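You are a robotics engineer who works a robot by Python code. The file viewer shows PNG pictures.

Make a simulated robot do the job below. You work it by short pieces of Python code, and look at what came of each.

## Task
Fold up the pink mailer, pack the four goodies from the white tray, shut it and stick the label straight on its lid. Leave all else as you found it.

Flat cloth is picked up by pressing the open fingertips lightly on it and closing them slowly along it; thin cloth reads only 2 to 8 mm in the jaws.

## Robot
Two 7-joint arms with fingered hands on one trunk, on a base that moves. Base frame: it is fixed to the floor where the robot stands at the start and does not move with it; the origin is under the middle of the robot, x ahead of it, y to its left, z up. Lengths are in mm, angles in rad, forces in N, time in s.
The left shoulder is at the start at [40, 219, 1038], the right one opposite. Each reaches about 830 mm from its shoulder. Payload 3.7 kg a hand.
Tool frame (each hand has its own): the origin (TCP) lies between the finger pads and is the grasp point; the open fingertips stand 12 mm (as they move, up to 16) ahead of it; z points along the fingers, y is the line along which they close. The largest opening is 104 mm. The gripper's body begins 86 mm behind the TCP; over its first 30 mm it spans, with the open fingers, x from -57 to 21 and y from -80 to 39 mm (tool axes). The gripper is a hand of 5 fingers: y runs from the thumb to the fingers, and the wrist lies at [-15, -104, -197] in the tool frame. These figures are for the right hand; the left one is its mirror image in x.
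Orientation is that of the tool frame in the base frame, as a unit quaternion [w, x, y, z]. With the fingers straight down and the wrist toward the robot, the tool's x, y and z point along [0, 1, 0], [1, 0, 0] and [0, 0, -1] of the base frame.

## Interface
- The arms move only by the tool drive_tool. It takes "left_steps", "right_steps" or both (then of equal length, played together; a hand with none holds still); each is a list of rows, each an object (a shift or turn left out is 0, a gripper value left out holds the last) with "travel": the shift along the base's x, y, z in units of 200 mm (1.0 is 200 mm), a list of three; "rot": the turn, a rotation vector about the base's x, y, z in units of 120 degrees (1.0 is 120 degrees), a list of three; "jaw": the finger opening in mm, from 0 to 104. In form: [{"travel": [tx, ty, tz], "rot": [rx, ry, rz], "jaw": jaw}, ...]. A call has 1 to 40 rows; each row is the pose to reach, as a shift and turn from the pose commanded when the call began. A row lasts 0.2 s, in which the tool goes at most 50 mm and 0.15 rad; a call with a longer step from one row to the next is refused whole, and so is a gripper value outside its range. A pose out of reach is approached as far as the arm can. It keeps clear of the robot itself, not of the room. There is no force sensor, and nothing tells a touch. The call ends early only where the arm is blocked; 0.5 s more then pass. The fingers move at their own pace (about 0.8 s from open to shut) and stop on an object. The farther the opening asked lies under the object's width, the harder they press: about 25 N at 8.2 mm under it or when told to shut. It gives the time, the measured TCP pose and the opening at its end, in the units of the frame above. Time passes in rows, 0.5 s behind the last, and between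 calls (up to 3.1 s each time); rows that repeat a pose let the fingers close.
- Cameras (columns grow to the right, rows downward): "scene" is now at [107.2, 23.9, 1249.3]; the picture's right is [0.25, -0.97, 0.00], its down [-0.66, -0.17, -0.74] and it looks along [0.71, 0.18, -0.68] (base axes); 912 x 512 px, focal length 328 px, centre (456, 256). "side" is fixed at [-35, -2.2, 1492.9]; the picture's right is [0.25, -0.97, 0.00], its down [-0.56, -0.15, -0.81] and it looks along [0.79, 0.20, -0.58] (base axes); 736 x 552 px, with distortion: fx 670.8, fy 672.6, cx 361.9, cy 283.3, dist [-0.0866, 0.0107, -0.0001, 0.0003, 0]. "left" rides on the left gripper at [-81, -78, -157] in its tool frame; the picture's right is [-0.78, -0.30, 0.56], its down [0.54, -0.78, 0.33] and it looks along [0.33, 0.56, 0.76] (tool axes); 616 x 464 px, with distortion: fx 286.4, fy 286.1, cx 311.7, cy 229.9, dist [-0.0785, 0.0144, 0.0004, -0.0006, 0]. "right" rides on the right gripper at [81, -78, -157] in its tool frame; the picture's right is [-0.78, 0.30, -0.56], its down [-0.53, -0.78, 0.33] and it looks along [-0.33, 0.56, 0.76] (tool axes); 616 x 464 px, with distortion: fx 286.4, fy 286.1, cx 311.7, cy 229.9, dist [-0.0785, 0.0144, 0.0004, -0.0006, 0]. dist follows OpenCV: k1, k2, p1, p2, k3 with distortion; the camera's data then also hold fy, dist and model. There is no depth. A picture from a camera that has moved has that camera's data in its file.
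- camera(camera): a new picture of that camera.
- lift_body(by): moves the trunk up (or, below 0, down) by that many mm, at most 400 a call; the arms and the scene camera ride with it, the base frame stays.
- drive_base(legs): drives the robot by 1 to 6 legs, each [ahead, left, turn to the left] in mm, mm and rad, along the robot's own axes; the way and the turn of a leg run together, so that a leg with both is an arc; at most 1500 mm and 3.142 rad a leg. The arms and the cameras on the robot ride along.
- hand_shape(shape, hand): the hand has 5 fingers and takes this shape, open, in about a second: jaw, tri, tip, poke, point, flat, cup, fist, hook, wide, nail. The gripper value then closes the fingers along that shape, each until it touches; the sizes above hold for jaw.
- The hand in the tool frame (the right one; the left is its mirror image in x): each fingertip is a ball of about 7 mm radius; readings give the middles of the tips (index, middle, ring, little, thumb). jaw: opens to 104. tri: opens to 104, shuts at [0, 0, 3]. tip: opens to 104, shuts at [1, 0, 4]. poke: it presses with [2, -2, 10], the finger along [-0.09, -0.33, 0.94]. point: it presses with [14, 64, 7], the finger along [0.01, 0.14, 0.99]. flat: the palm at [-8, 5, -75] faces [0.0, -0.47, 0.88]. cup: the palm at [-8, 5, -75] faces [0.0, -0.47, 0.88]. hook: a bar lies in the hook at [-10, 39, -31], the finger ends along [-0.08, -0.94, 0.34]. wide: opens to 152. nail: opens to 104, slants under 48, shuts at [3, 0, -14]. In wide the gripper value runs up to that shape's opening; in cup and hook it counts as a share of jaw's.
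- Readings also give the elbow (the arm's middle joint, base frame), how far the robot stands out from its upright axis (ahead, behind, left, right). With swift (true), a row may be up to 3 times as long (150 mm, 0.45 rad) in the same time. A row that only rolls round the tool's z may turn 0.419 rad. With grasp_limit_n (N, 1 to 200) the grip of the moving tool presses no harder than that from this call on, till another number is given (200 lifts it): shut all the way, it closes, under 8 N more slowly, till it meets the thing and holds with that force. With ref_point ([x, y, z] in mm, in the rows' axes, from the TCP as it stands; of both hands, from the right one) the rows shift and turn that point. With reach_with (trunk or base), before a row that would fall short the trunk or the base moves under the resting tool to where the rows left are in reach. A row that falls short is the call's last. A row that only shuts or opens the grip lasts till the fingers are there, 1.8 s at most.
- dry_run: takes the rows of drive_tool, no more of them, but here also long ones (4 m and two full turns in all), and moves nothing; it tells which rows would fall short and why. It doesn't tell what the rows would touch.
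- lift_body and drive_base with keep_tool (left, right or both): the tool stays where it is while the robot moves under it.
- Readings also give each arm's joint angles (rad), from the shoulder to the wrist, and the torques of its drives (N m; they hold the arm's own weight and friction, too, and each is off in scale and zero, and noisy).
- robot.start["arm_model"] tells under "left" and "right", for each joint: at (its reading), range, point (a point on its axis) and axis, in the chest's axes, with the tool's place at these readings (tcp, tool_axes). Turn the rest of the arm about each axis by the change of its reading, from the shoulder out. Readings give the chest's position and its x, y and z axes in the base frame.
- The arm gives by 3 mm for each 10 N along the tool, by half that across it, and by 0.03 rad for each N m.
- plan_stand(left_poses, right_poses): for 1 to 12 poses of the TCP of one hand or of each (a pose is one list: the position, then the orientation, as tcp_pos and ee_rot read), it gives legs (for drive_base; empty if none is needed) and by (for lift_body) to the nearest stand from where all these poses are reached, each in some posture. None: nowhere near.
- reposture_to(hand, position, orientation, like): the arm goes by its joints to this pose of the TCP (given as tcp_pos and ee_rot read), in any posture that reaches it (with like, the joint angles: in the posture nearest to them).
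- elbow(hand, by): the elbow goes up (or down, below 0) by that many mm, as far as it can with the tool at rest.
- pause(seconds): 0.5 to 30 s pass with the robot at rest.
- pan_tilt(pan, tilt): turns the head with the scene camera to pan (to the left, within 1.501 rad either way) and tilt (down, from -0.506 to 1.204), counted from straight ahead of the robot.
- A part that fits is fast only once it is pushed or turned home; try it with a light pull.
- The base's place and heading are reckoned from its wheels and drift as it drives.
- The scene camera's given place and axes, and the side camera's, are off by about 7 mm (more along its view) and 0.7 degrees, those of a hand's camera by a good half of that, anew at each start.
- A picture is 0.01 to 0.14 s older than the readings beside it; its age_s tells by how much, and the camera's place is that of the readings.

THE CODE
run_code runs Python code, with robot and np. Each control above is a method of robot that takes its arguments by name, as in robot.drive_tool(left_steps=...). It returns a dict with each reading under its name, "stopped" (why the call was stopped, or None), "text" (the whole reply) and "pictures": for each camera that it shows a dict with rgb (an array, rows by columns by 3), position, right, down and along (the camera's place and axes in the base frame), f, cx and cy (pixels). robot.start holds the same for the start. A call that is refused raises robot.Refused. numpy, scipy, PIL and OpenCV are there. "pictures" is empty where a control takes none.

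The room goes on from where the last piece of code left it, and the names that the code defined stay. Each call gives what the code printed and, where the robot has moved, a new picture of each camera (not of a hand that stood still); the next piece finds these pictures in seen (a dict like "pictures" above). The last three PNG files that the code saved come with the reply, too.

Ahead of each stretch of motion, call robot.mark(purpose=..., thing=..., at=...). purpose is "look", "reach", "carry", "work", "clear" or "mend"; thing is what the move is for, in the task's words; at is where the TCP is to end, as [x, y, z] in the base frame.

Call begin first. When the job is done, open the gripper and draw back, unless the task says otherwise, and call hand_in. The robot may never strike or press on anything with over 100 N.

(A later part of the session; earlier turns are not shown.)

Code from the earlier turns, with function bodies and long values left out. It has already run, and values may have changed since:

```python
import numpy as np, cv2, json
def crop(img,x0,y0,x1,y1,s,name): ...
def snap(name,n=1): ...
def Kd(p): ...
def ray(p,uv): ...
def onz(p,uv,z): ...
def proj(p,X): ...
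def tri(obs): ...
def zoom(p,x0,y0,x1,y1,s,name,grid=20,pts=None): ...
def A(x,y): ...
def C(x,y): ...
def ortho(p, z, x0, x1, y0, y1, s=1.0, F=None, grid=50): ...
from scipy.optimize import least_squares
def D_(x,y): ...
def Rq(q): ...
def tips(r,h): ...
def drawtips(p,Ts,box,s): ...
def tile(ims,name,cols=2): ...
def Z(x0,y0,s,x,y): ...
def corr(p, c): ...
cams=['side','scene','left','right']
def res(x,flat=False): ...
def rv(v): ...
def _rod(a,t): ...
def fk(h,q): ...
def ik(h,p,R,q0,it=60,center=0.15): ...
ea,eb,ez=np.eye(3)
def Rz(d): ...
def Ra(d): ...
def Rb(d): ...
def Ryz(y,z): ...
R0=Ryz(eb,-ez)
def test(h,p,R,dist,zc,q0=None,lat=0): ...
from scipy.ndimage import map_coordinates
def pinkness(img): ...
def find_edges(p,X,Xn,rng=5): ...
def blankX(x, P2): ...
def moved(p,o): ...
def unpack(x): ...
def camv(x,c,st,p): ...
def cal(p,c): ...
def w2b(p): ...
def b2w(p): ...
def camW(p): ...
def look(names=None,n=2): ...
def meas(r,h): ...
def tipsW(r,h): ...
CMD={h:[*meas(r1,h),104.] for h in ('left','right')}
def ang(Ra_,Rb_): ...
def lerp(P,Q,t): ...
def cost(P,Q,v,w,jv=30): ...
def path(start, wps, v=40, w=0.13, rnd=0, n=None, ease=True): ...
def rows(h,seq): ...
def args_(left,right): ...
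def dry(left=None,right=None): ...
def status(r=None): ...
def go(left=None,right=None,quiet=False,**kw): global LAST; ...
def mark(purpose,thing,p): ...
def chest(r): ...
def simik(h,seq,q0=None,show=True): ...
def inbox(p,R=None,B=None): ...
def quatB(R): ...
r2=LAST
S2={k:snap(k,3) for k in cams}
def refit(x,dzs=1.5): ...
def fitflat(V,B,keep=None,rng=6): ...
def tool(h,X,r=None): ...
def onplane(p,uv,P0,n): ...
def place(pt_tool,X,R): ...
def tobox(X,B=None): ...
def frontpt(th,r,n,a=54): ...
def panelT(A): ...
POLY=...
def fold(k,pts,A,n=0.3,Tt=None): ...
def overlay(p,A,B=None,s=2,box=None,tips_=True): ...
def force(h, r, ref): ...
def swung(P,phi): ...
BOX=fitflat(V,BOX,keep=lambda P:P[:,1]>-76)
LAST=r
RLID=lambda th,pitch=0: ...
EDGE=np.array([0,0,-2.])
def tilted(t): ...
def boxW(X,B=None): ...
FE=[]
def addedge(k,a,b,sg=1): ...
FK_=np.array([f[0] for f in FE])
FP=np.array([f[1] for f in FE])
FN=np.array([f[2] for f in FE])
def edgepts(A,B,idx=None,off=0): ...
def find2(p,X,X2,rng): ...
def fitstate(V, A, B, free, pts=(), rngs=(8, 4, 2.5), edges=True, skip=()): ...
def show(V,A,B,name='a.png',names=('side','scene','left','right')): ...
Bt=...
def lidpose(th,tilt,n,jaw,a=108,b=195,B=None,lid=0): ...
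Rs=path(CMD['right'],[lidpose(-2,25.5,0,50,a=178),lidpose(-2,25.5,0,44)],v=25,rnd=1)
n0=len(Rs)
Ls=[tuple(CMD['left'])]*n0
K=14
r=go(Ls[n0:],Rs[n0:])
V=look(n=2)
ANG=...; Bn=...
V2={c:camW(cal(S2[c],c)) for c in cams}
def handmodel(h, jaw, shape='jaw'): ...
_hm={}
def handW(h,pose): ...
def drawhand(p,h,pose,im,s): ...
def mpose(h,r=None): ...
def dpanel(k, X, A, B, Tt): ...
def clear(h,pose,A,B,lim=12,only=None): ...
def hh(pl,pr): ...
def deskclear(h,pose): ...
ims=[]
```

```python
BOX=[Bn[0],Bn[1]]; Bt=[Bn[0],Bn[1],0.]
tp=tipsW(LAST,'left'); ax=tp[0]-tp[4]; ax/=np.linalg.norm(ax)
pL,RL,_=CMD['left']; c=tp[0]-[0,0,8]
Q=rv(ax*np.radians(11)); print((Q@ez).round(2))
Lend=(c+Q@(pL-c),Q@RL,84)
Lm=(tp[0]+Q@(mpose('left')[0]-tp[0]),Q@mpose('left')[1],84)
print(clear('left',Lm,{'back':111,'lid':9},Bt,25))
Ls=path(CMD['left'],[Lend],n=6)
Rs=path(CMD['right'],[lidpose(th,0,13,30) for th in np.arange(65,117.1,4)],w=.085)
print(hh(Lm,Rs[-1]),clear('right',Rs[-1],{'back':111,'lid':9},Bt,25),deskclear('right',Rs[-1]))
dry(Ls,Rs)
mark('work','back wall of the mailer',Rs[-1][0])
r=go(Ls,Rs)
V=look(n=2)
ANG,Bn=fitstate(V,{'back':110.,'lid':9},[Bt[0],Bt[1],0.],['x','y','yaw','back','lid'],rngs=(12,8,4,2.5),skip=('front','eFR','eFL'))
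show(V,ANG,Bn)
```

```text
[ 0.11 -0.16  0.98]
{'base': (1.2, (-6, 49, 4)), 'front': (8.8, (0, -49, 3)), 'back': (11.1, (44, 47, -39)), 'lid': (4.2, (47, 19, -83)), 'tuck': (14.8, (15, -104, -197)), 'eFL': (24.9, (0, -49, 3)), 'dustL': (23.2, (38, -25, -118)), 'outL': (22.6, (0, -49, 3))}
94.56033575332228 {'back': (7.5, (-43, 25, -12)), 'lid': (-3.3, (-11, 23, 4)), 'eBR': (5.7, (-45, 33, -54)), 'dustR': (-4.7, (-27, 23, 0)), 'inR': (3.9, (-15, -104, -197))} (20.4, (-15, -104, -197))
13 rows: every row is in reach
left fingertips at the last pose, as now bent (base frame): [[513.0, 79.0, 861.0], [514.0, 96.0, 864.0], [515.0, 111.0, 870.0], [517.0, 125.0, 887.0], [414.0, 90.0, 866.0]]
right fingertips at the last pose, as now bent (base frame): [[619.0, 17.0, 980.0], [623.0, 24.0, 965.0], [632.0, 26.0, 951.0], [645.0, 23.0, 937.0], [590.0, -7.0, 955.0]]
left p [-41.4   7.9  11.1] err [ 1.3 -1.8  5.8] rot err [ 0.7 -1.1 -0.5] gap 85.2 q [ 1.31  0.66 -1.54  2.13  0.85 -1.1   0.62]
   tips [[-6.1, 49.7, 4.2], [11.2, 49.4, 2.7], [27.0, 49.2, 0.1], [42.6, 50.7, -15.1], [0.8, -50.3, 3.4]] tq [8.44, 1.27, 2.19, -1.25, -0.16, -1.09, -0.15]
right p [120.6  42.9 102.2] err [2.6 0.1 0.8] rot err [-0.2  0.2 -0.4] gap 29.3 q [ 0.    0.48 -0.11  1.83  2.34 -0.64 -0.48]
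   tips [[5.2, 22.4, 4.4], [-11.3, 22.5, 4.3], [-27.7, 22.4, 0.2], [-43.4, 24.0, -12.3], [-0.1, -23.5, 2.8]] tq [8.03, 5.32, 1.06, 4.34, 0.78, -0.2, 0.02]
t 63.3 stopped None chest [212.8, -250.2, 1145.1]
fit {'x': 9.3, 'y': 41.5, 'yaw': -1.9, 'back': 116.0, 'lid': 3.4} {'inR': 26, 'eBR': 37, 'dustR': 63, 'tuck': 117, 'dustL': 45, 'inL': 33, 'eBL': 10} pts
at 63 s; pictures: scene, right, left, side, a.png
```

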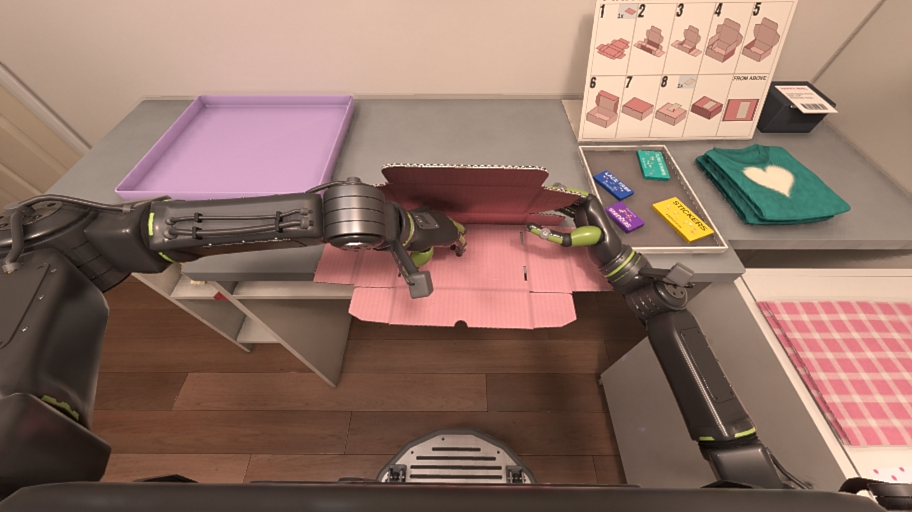

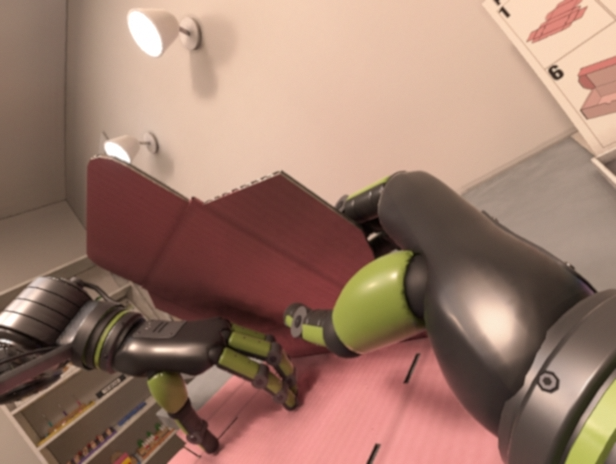

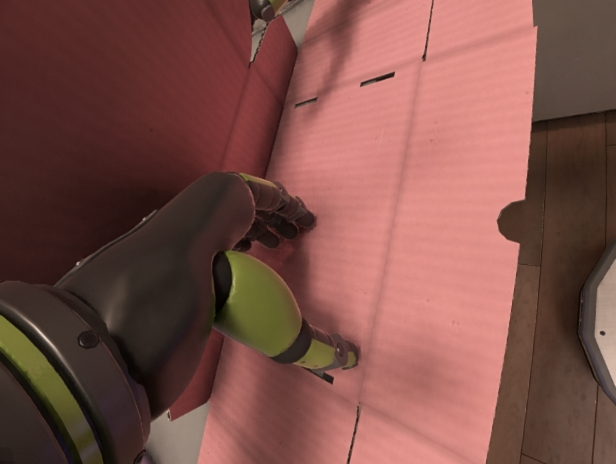

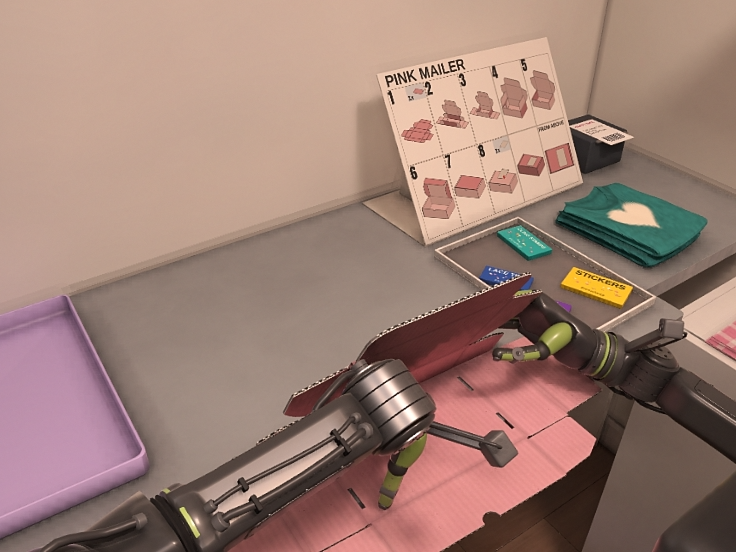

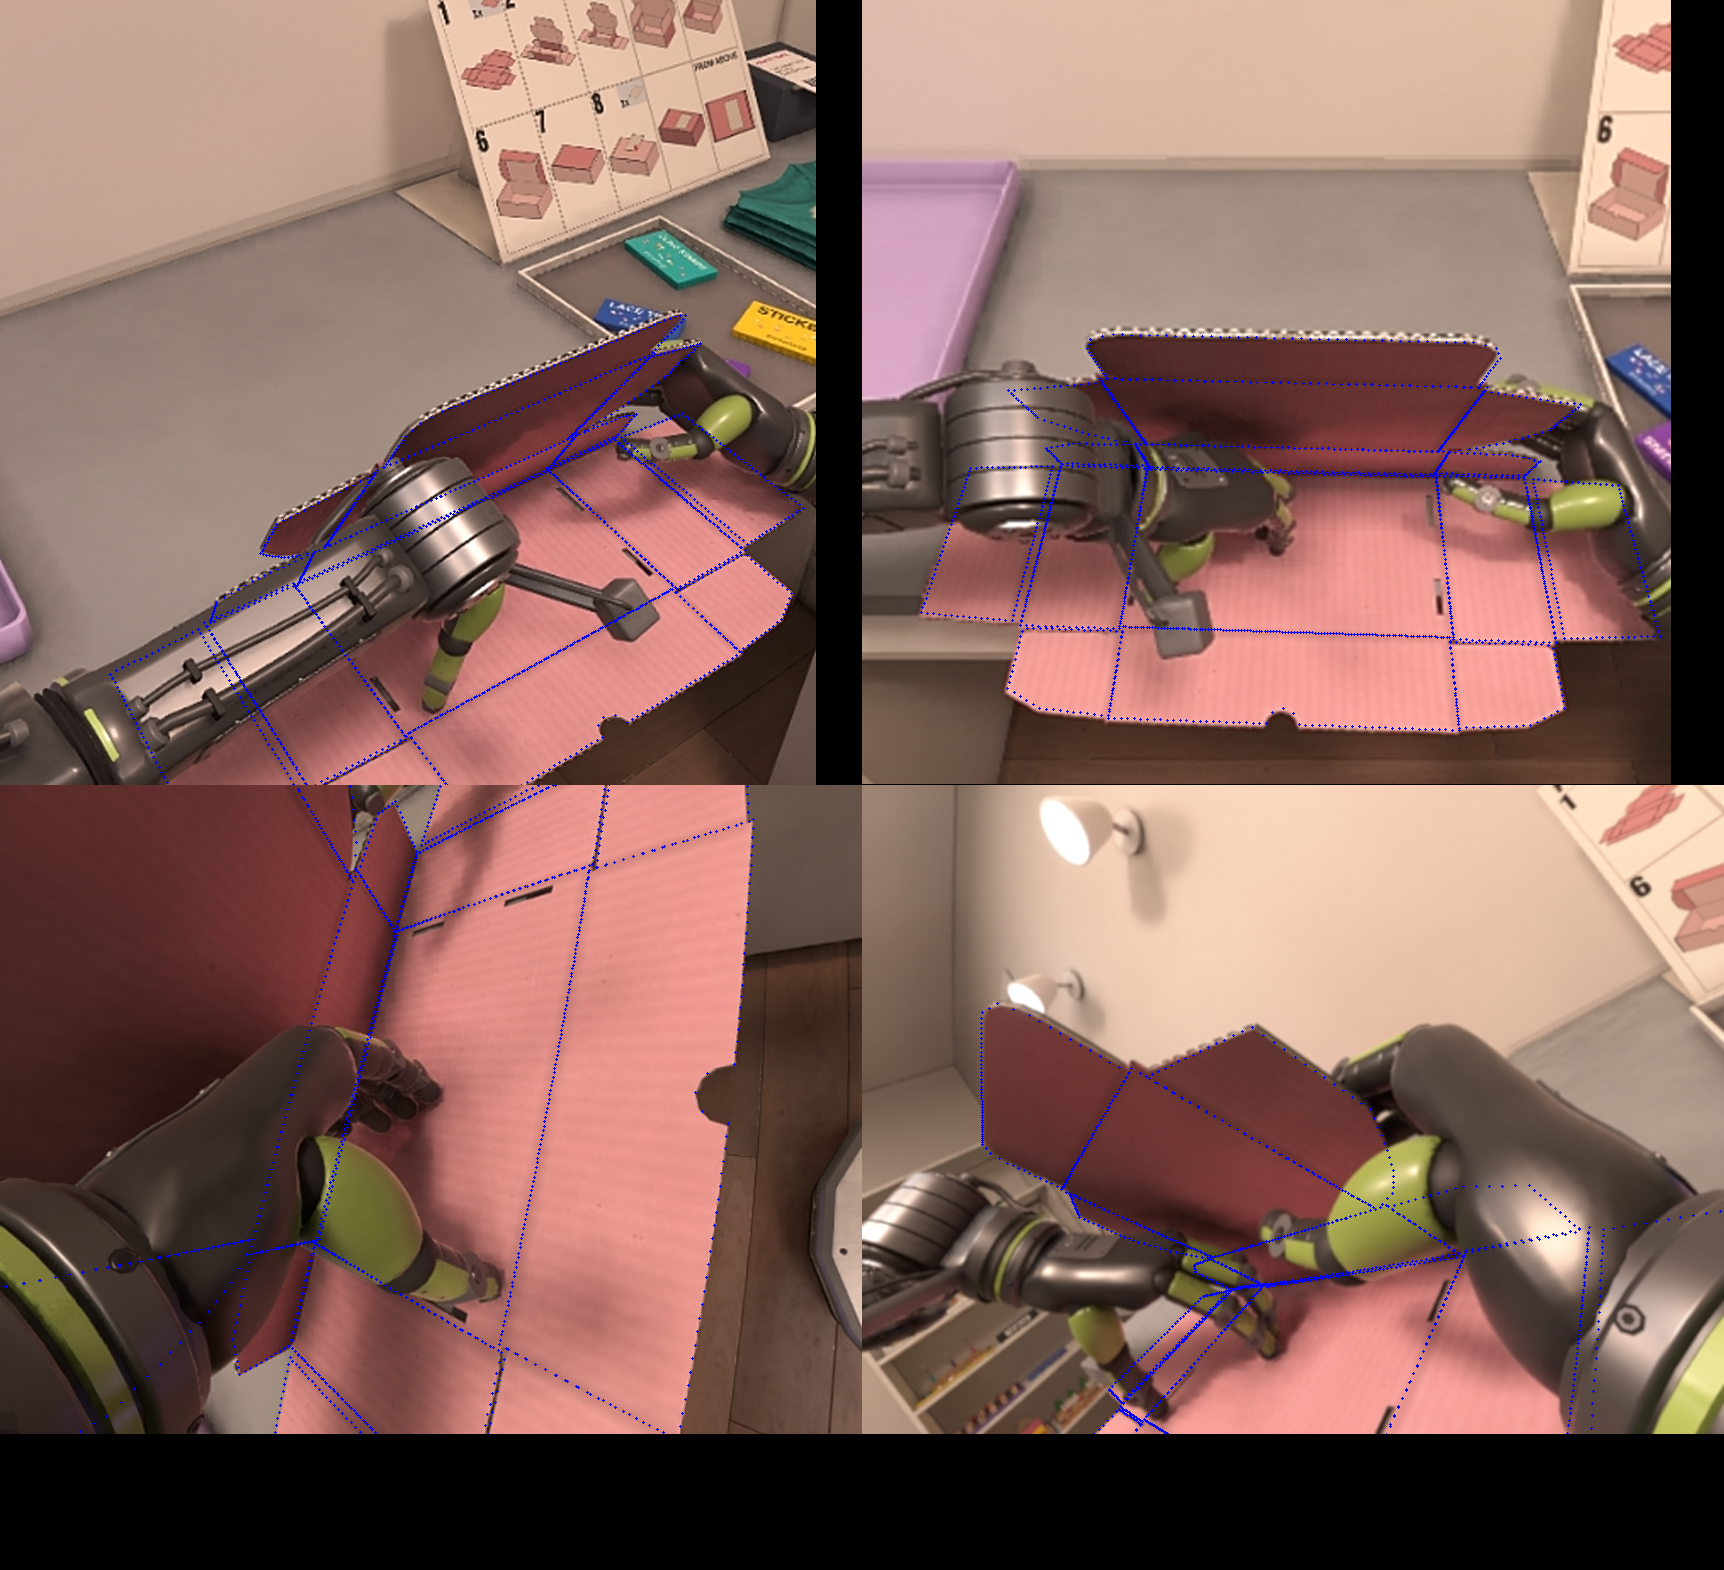

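```python
Rs=path(CMD['right'],[lidpose(105,0,8,44),lidpose(90,0,0,64)],w=.1,rnd=1)
mark('work','back wall of the mailer',Rs[-1][0])
r=go(right=Rs)
V=look(n=2)
best=None
ANG,Bn=fitstate(V,{'back':92.,'lid':0},[Bn[0],Bn[1],0.],['x','y','yaw','back','lid'],rngs=(20,12,8,4,2.5),skip=('front','eFR','eFL'))
show(V,ANG,Bn)
```

```text
left p [-41.2   9.1  12.1] err [ 1.6 -0.5  6.8] rot err [ 0.8 -1.2 -0.6] gap 85.3 q [ 1.31  0.66 -1.54  2.13  0.85 -1.1   0.62]
   tips [[-5.8, 48.6, 3.7], [11.2, 49.4, 2.7], [27.0, 49.2, 0.1], [42.6, 50.7, -15.1], [0.8, -50.3, 3.4]] tq [8.06, 1.71, 1.98, -1.67, -0.02, -1.36, -0.11]
right p [119.1 111.  121.1] err [-0.7  1.6  0.2] rot err [ 0.   0.2 -0.1] gap 64.6 q [ 0.43  0.89 -0.64  1.82  2.24 -0.22  0.29]
   tips [[5.9, 39.2, 4.2], [-11.5, 38.7, 3.8], [-28.4, 39.4, -0.2], [-42.1, 42.4, -12.0], [-0.4, -39.7, 2.6]] tq [12.55, 6.82, 3.03, 3.9, 0.17, 0.49, -0.03]
t 65.6 stopped None chest [213.8, -250.6, 1145.9]
fit {'x': 8.2, 'y': 40.7, 'yaw': -1.9, 'back': 79.9, 'lid': -2.1} {'inR': 57, 'eBR': 55, 'dustR': 72, 'tuck': 125, 'eBL': 36, 'dustL': 74, 'inL': 36} pts
at 66 s; pictures: scene, right, side, a.png
```

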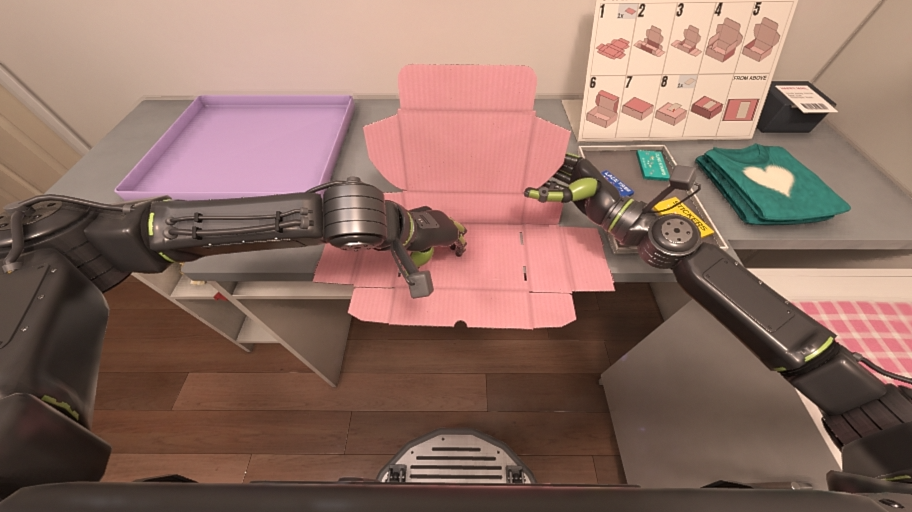

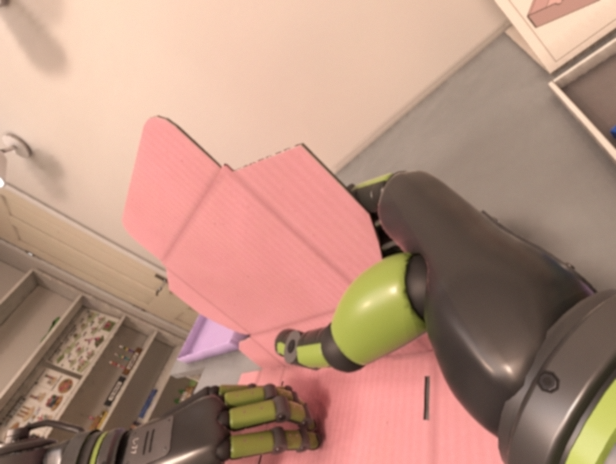

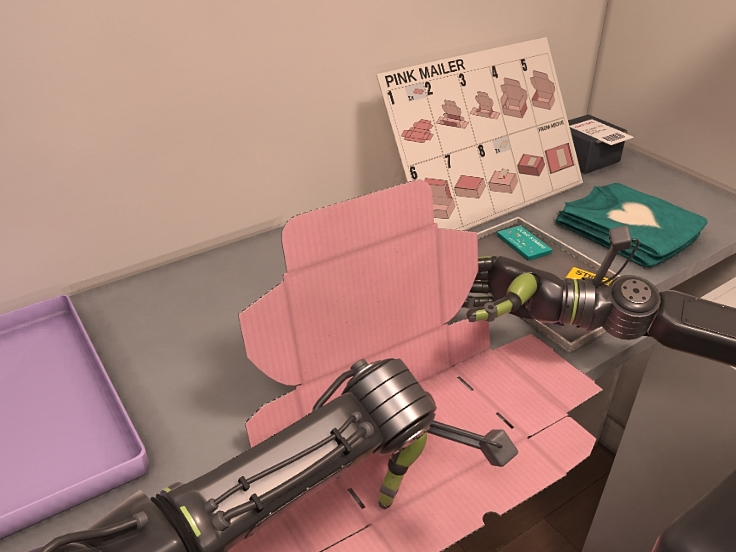

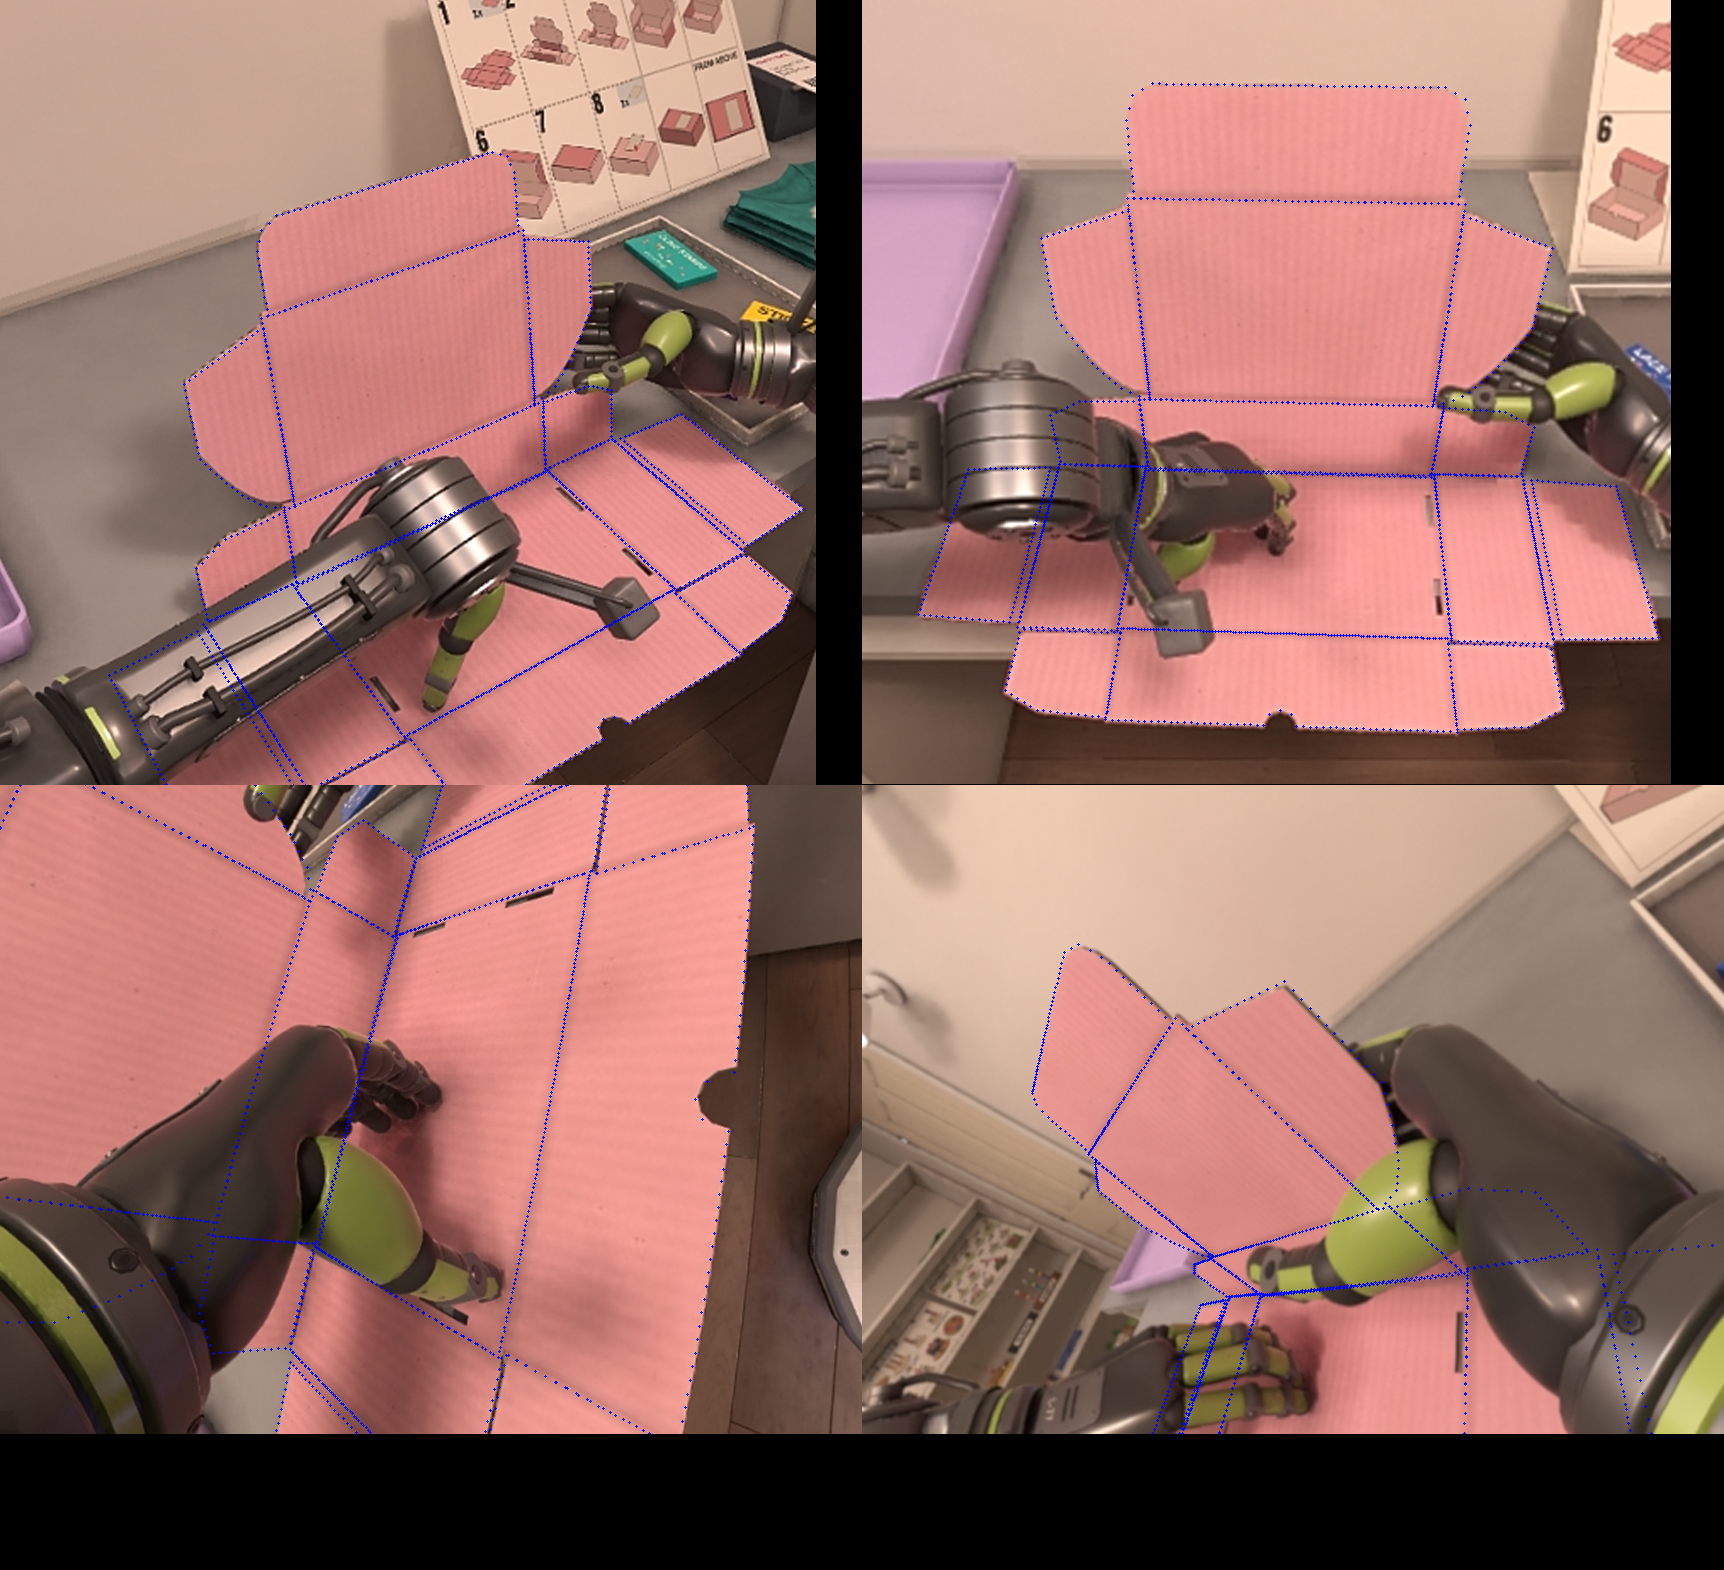

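```python
BOX=[Bn[0],Bn[1]]; ANG={'back':80.,'lid':-2.}
def handmodel(h,jaw,shape='jaw'):
    g=jaw/2+7; caps=[]
    def chain(P,rs):
        for (a,b),(r0,r1) in zip(zip(P[:-1],P[1:]),zip(rs[:-1],rs[1:])): caps.append((np.array(a,float),np.array(b,float),r0,r1))
    def finger(xb,xt,mcp,tip,L1,L2,L3):
        mcp=np.array(mcp,float);tip=np.array(tip,float); d=np.linalg.norm(tip-mcp)
        for f in np.radians(np.arange(0,100,1.)):
            P=np.cumsum([[0,0],[0,L1],[-L2*np.sin(f),L2*np.cos(f)],[-L3*np.sin(1.7*f),L3*np.cos(1.7*f)]],0)
            if np.linalg.norm(P[-1])<=d: break
        t=np.arctan2(*(tip-mcp))-np.arctan2(*P[-1]); Q=P@np.array([[np.cos(t),-np.sin(t)],[np.sin(t),np.cos(t)]])+mcp; Q[-1]=tip
        chain([(x,*q) for x,q in zip(np.linspace(xb,xt,4),Q)],[11,9.5,8,7.2])
    finger(10,6,(24,-76),(g,4),45,26,18); finger(-12,-11,(26,-76),(g,4),49,29,19); finger(-32,-27,(16,-76),(g,0),44,27,18); finger(-48,-43,(9,-80),(g+2,np.interp(jaw,[60,104],[-12,-19])),36,21,17)
    chain([(-3,-36,-92),(-2,np.interp(jaw,[0,60,104],[-42,-52,-43]),-51),(0,np.interp(jaw,[0,60,104],[-25,-47,-51]),-17),(0,-g,3)],[15,11,9.5,7.5])
    for x,y in ((8,20),(-10,21),(-28,13),(-44,5)): chain([(x,y,-84),(x*.8-3,-25,-118)],[14,17])
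    chain([(-15,-40,-125),(-15,-75,-160)],[31,31]); chain([(-15,-104,-197),(-15,-104.1,-197)],[48,48])
    chain([(15,-75,-160),(85,-85,-170)],[10,10]); chain([(85,-85,-170),(85,-85,-170.1)],[23,23])
    C=[];Rr=[]
    for a,b,r0,r1 in caps:
        for t in np.linspace(0,1,max(2,int(np.linalg.norm(b-a)/5)+1)): C.append(a+(b-a)*t);Rr.append(r0+(r1-r0)*t)
    C=np.array(C)
    if h=='left': C[:,0]*=-1
    return C,np.array(Rr)
_hm={}
def RH(h,yaw,pitch,roll=0,B=None):
    # yaw: wrist toward this hand's own side; pitch: wrist lowered; roll: leaning to the index side
    sg=1 if h=='right' else -1
    return Rz((B or BOX)[1])@Rz(sg*yaw)@Ra(pitch)@Rb(-sg*roll)@R0
def tipT(h,i,jaw):
    g=jaw/2+7; t=np.array([(6,g,4),(-11,g,4),(-27,g,0),(-43,g+2,-12),(0,-g,3)][i],float)
    if h=='left': t[0]*=-1
    return t
def earB(h,phi,gap=0,A=None):
    S='R' if h=='right' else 'L'; sg=1 if h=='right' else -1
    A={**(A or ANG),'eB'+S:phi}; R=RH(h,np.interp(phi,[0,60,125],[95,80,45]),45)
    X=boxW(fold('eB'+S,(167*sg,108),A,n=-9.2-gap))[0]
    return (place(tipT(h,0,0),X,R),R,0)
for phi in (0,20,40,60,80,100,122):
    P_=earB('right',phi); print(phi,clear('right',P_,{**ANG,'eBR':phi},BOX),hh(mpose('left'),P_).round(0))
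pR,RR,_=CMD['right']; st=earB('right',0,10)
Rs1=path(CMD['right'],[(pR+[85,8,0],RR,56),(st[0]+[45,15,35],lerp((pR,RR,0),st,.8)[1],5),st],rnd=2,v=35)
for P_ in Rs1: print(P_[0].round(0),round(P_[2]),clear('right',P_,ANG,BOX),deskclear('right',P_))
Rs2=path(st,[earB('right',phi) for phi in np.r_[np.arange(0,122,10),122]],v=14)
dry(right=Rs1+Rs2); o=simik('right',Rs1+Rs2)
```

```text
0 {'eBR': (-6.5, (7, 22, -12))} 172.0
20 {'eBR': (-6.0, (7, 22, -12))} 164.0
40 {'eBR': (-4.9, (7, 22, -12))} 153.0
60 {'eBR': (-3.9, (7, 20, -7))} 137.0
80 {'eBR': (-2.8, (7, 20, -7))} 119.0
100 {'eBR': (-1.6, (7, 20, -7))} 100.0
122 {'eBR': (-1.8, (-11, 24, -4))} 80.0
[136. 111. 121.] 62 {'eBR': (11.0, (-46, 24, -47)), 'dustR': (5.8, (6, 39, 4))} (60.9, (-15, -104, -197))
[169. 114. 121.] 59 {'dustR': (8.1, (6, 37, 4))} (60.1, (-15, -104, -197))
[194. 120. 116.] 53 {} (50.9, (-15, -104, -197))
[203. 123. 111.] 48 {} (43.8, (-15, -104, -197))
[209. 127. 106.] 43 {} (38.2, (-15, -104, -197))
[213. 130. 101.] 38 {} (34.1, (-15, -104, -197))
[216. 134.  96.] 34 {} (31.5, (-15, -104, -197))
[219. 137.  91.] 30 {} (30.5, (-15, -104, -197))
[221. 140.  86.] 25 {} (30.8, (-15, -104, -197))
[222. 143.  80.] 21 {} (32.1, (-15, -104, -197))
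[223. 146.  75.] 17 {} (34.5, (-15, -104, -197))
[223. 148.  69.] 13 {} (37.7, (-15, -104, -197))
[222. 149.  62.] 9 {} (41.3, (-15, -104, -197))
[218. 149.  55.] 5 {} (37.3, (0, -26, -17))
[210. 148.  46.] 3 {} (29.4, (0, -26, -17))
[194. 143.  34.] 1 {'eBR': (8.1, (7, 20, -7))} (19.7, (0, -25, -17))
[187. 140.  28.] 0 {'eBR': (2.8, (7, 24, -17))} (14.5, (0, -25, -17))
28 rows: every row is in reach
right fingertips at the last pose, as now bent (base frame): [[610.0, 57.0, 928.0], [627.0, 58.0, 928.0], [644.0, 56.0, 931.0], [659.0, 50.0, 941.0], [619.0, 1.0, 873.0]]
right max err 0.0 0.000 min margin 0.15 at row 14 [ 1.05  0.39 -0.19  0.35  1.82 -1.85 -1.59] end [ 0.06  0.47 -0.14  2.06  1.2  -0.7  -0.62]
at 66 s; pictures: scene, side
```

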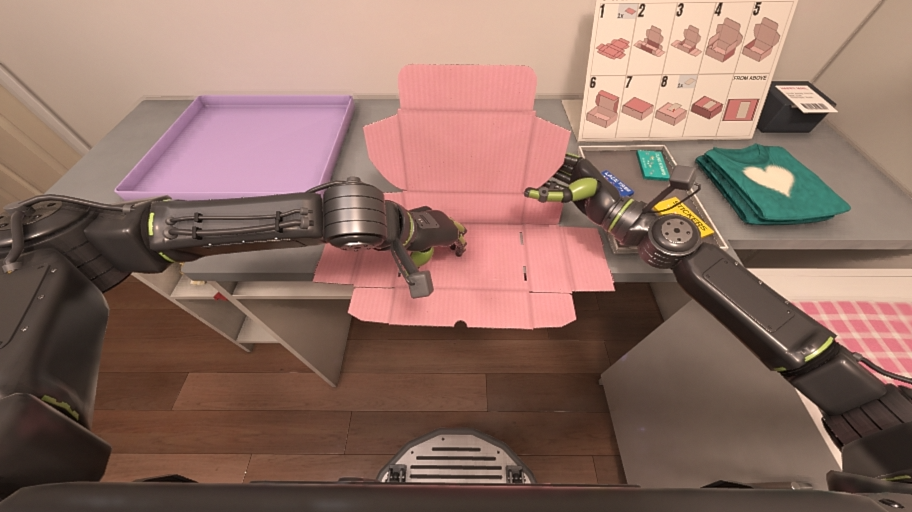

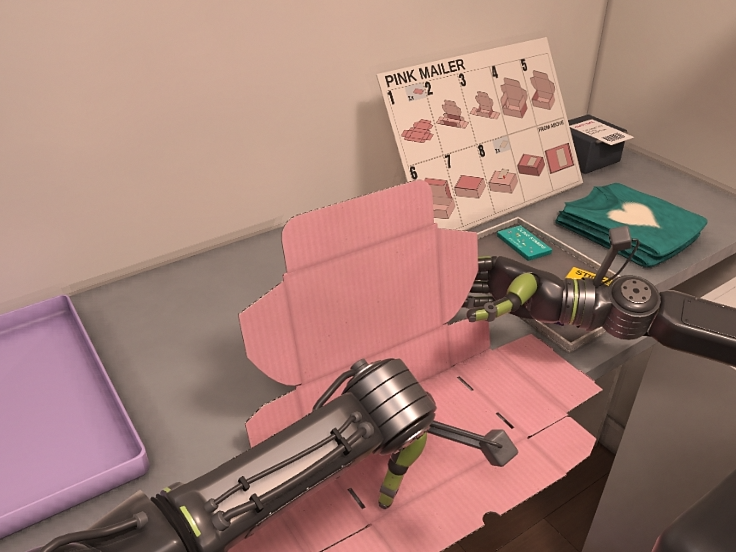

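```python
def touch(h,pose,k,A,gap=0,B=None):
    # move the hand along panel k's normal until it just touches its outer face
    B=B or BOX; Tt=panelT(A); n=boxW(fold(k,(0,0),A,n=-1,Tt=Tt),B)[0]-boxW(fold(k,(0,0),A,n=0,Tt=Tt),B)[0]
    p=pose[0]+n*25
    for it in range(12):
        C,Rr,Ct=handW(h,(p,pose[1],pose[2])); m=Ct[:,2]>-100; d=(dpanel(k,C[m],A,B,Tt)-Rr[m]).min(); p=p-n*d
        if abs(d)<.1: break
    return (p+n*gap,pose[1],pose[2])
def earB(h,phi,gap=0,A=None):
    S='R' if h=='right' else 'L'; sg=1 if h=='right' else -1
    A={**(A or ANG),'eB'+S:phi}; R=RH(h,np.interp(phi,[0,60,125],[88,75,40]),30)
    X=boxW(fold('eB'+S,(np.interp(phi,[0,60],[169,166])*sg,106),A,n=-9.2))[0]
    return touch(h,(place(tipT(h,0,0),X,R),R,0),'eB'+S,A,gap)
for phi in (0,20,40,60,80,100,122):
    P_=earB('right',phi); print(phi,clear('right',P_,{**ANG,'eBR':phi},BOX),hh(mpose('left'),P_).round(0))
st=earB('right',0,9)
Rs1=path(CMD['right'],[(pR+[88,8,5],Ra(-8)@RR,56),(st[0]+[48,14,50],lerp((pR,RR,0),st,.85)[1],5),st],rnd=2,v=35)
for P_ in Rs1: print(P_[0].round(0),round(P_[2]),clear('right',P_,ANG,BOX),deskclear('right',P_))
Rs2=path(st,[earB('right',phi) for phi in np.r_[np.arange(0,122,10),122]],v=14)
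dry(right=Rs1+Rs2); o=simik('right',Rs1+Rs2)
```

```text
0 {'eBR': (0.0, (8, 26, -22))} 173.0
20 {'eBR': (0.0, (8, 26, -22))} 166.0
40 {'eBR': (0.0, (7, 24, -17))} 156.0
60 {'eBR': (0.0, (7, 24, -17))} 140.0
80 {'eBR': (0.0, (7, 24, -17))} 122.0
100 {'eBR': (0.0, (7, 20, -7))} 102.0
122 {'eBR': (-0.0, (7, 20, -7))} 82.0
[136. 111. 122.] 62 {'eBR': (10.7, (-45, 26, -42)), 'dustR': (6.0, (6, 39, 4))} (64.9, (-48, 9, -80))
[169. 114. 124.] 59 {'dustR': (8.2, (6, 37, 4))} (66.9, (-48, 9, -80))
[196. 120. 121.] 53 {} (69.5, (-48, 9, -80))
[205. 124. 117.] 48 {} (71.9, (-48, 9, -80))
[211. 127. 114.] 44 {} (72.3, (-15, -104, -197))
[216. 131. 110.] 40 {} (72.8, (-15, -104, -197))
[220. 134. 107.] 36 {} (74.6, (-15, -104, -197))
[222. 137. 103.] 32 {} (76.4, (-43, 25, -12))
[224. 140.  99.] 29 {} (76.8, (-43, 23, -12))
[226. 143.  96.] 25 {} (77.2, (-43, 21, -12))
[227. 146.  91.] 21 {} (74.7, (0, -17, 3))
[228. 149.  87.] 17 {} (70.6, (0, -15, 3))
[229. 151.  82.] 14 {} (66.5, (0, -13, 3))
[228. 153.  75.] 10 {} (60.0, (0, -13, 3))
[226. 155.  68.] 7 {} (54.1, (0, -11, 3))
[219. 154.  57.] 4 {} (44.2, (0, -9, 3))
[201. 149.  38.] 1 {} (25.9, (0, -7, 3))
[190. 146.  26.] 0 {'eBR': (8.6, (8, 26, -22))} (14.8, (0, -7, 3))
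29 rows: every row is in reach
right fingertips at the last pose, as now bent (base frame): [[614.0, 57.0, 920.0], [631.0, 57.0, 920.0], [648.0, 54.0, 923.0], [662.0, 50.0, 935.0], [618.0, -12.0, 881.0]]
right max err 0.0 0.000 min margin 0.35 at row 14 [ 0.94  0.52 -0.28  0.79  1.84 -1.66 -1.2 ] end [ 0.26  0.67 -0.36  2.16  0.81 -0.86 -0.  ]
at 66 s; pictures: scene, side
```

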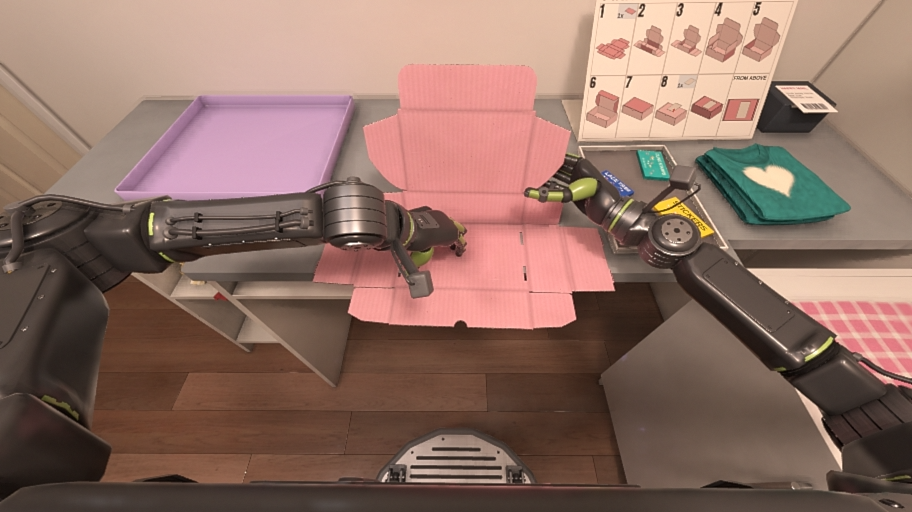

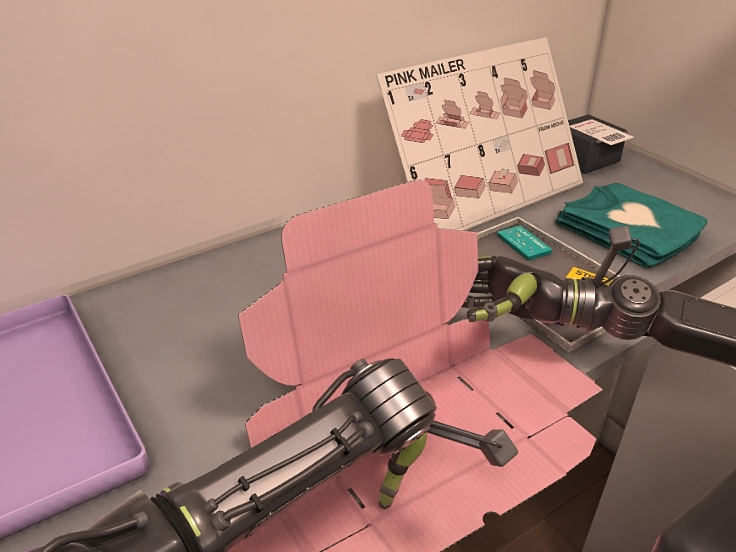

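```python
J2=lambda S:[(p,R,max(j,2)) for p,R,j in S]
mark('reach','back right ear of the mailer',st[0])
r=go(right=J2(Rs1),quiet=True)
mark('work','back right ear of the mailer',Rs2[-1][0])
r=go(right=J2(Rs2))
V=look(n=2)
A1,Bn=fitstate(V,{**ANG,'eBR':122},[BOX[0],BOX[1],0.],['x','y','yaw','back','lid'],rngs=(12,8,4,2.5),skip=('front','eFR','eFL','eBR'))
show(V,A1,Bn)
```

```text
left p [-43.3   9.8  12.7] err [-0.5  0.2  7.4] rot err [ 1.  -0.9  0.1] gap 83.7 q [ 1.3   0.67 -1.54  2.12  0.84 -1.11  0.63]
   tips [[-4.8, 45.8, 3.5], [11.2, 49.5, 3.7], [27.0, 49.2, 0.1], [42.6, 50.7, -15.1], [0.8, -50.3, 3.4]] tq [7.42, -1.78, 1.34, 0.17, 0.6, 0.35, -0.02]
right p [119.2  63.4  45.3] err [4.3 0.2 5.2] rot err [ 0.5 -0.2 -0.4] gap 0.3 q [ 0.35  0.83 -0.52  2.16  0.78 -0.73  0.18]
   tips [[5.2, 2.9, 2.3], [-12.3, 6.6, 2.6], [-28.0, 0.8, 0.8], [-42.0, 3.4, -12.9], [-5.4, -5.9, 2.5]] tq [7.41, 0.98, -0.2, 4.9, 2.12, 1.47, 0.44]
t 72.4 stopped None chest [211.9, -251.6, 1146.9]
fit {'x': -61.4, 'y': 12.9, 'yaw': -12.6, 'back': 85.7, 'lid': -36.1} {'inR': 41, 'tuck': 29, 'dustR': 7, 'inL': 2, 'dustL': 24} pts
at 72 s; pictures: scene, right, side, a.png
```

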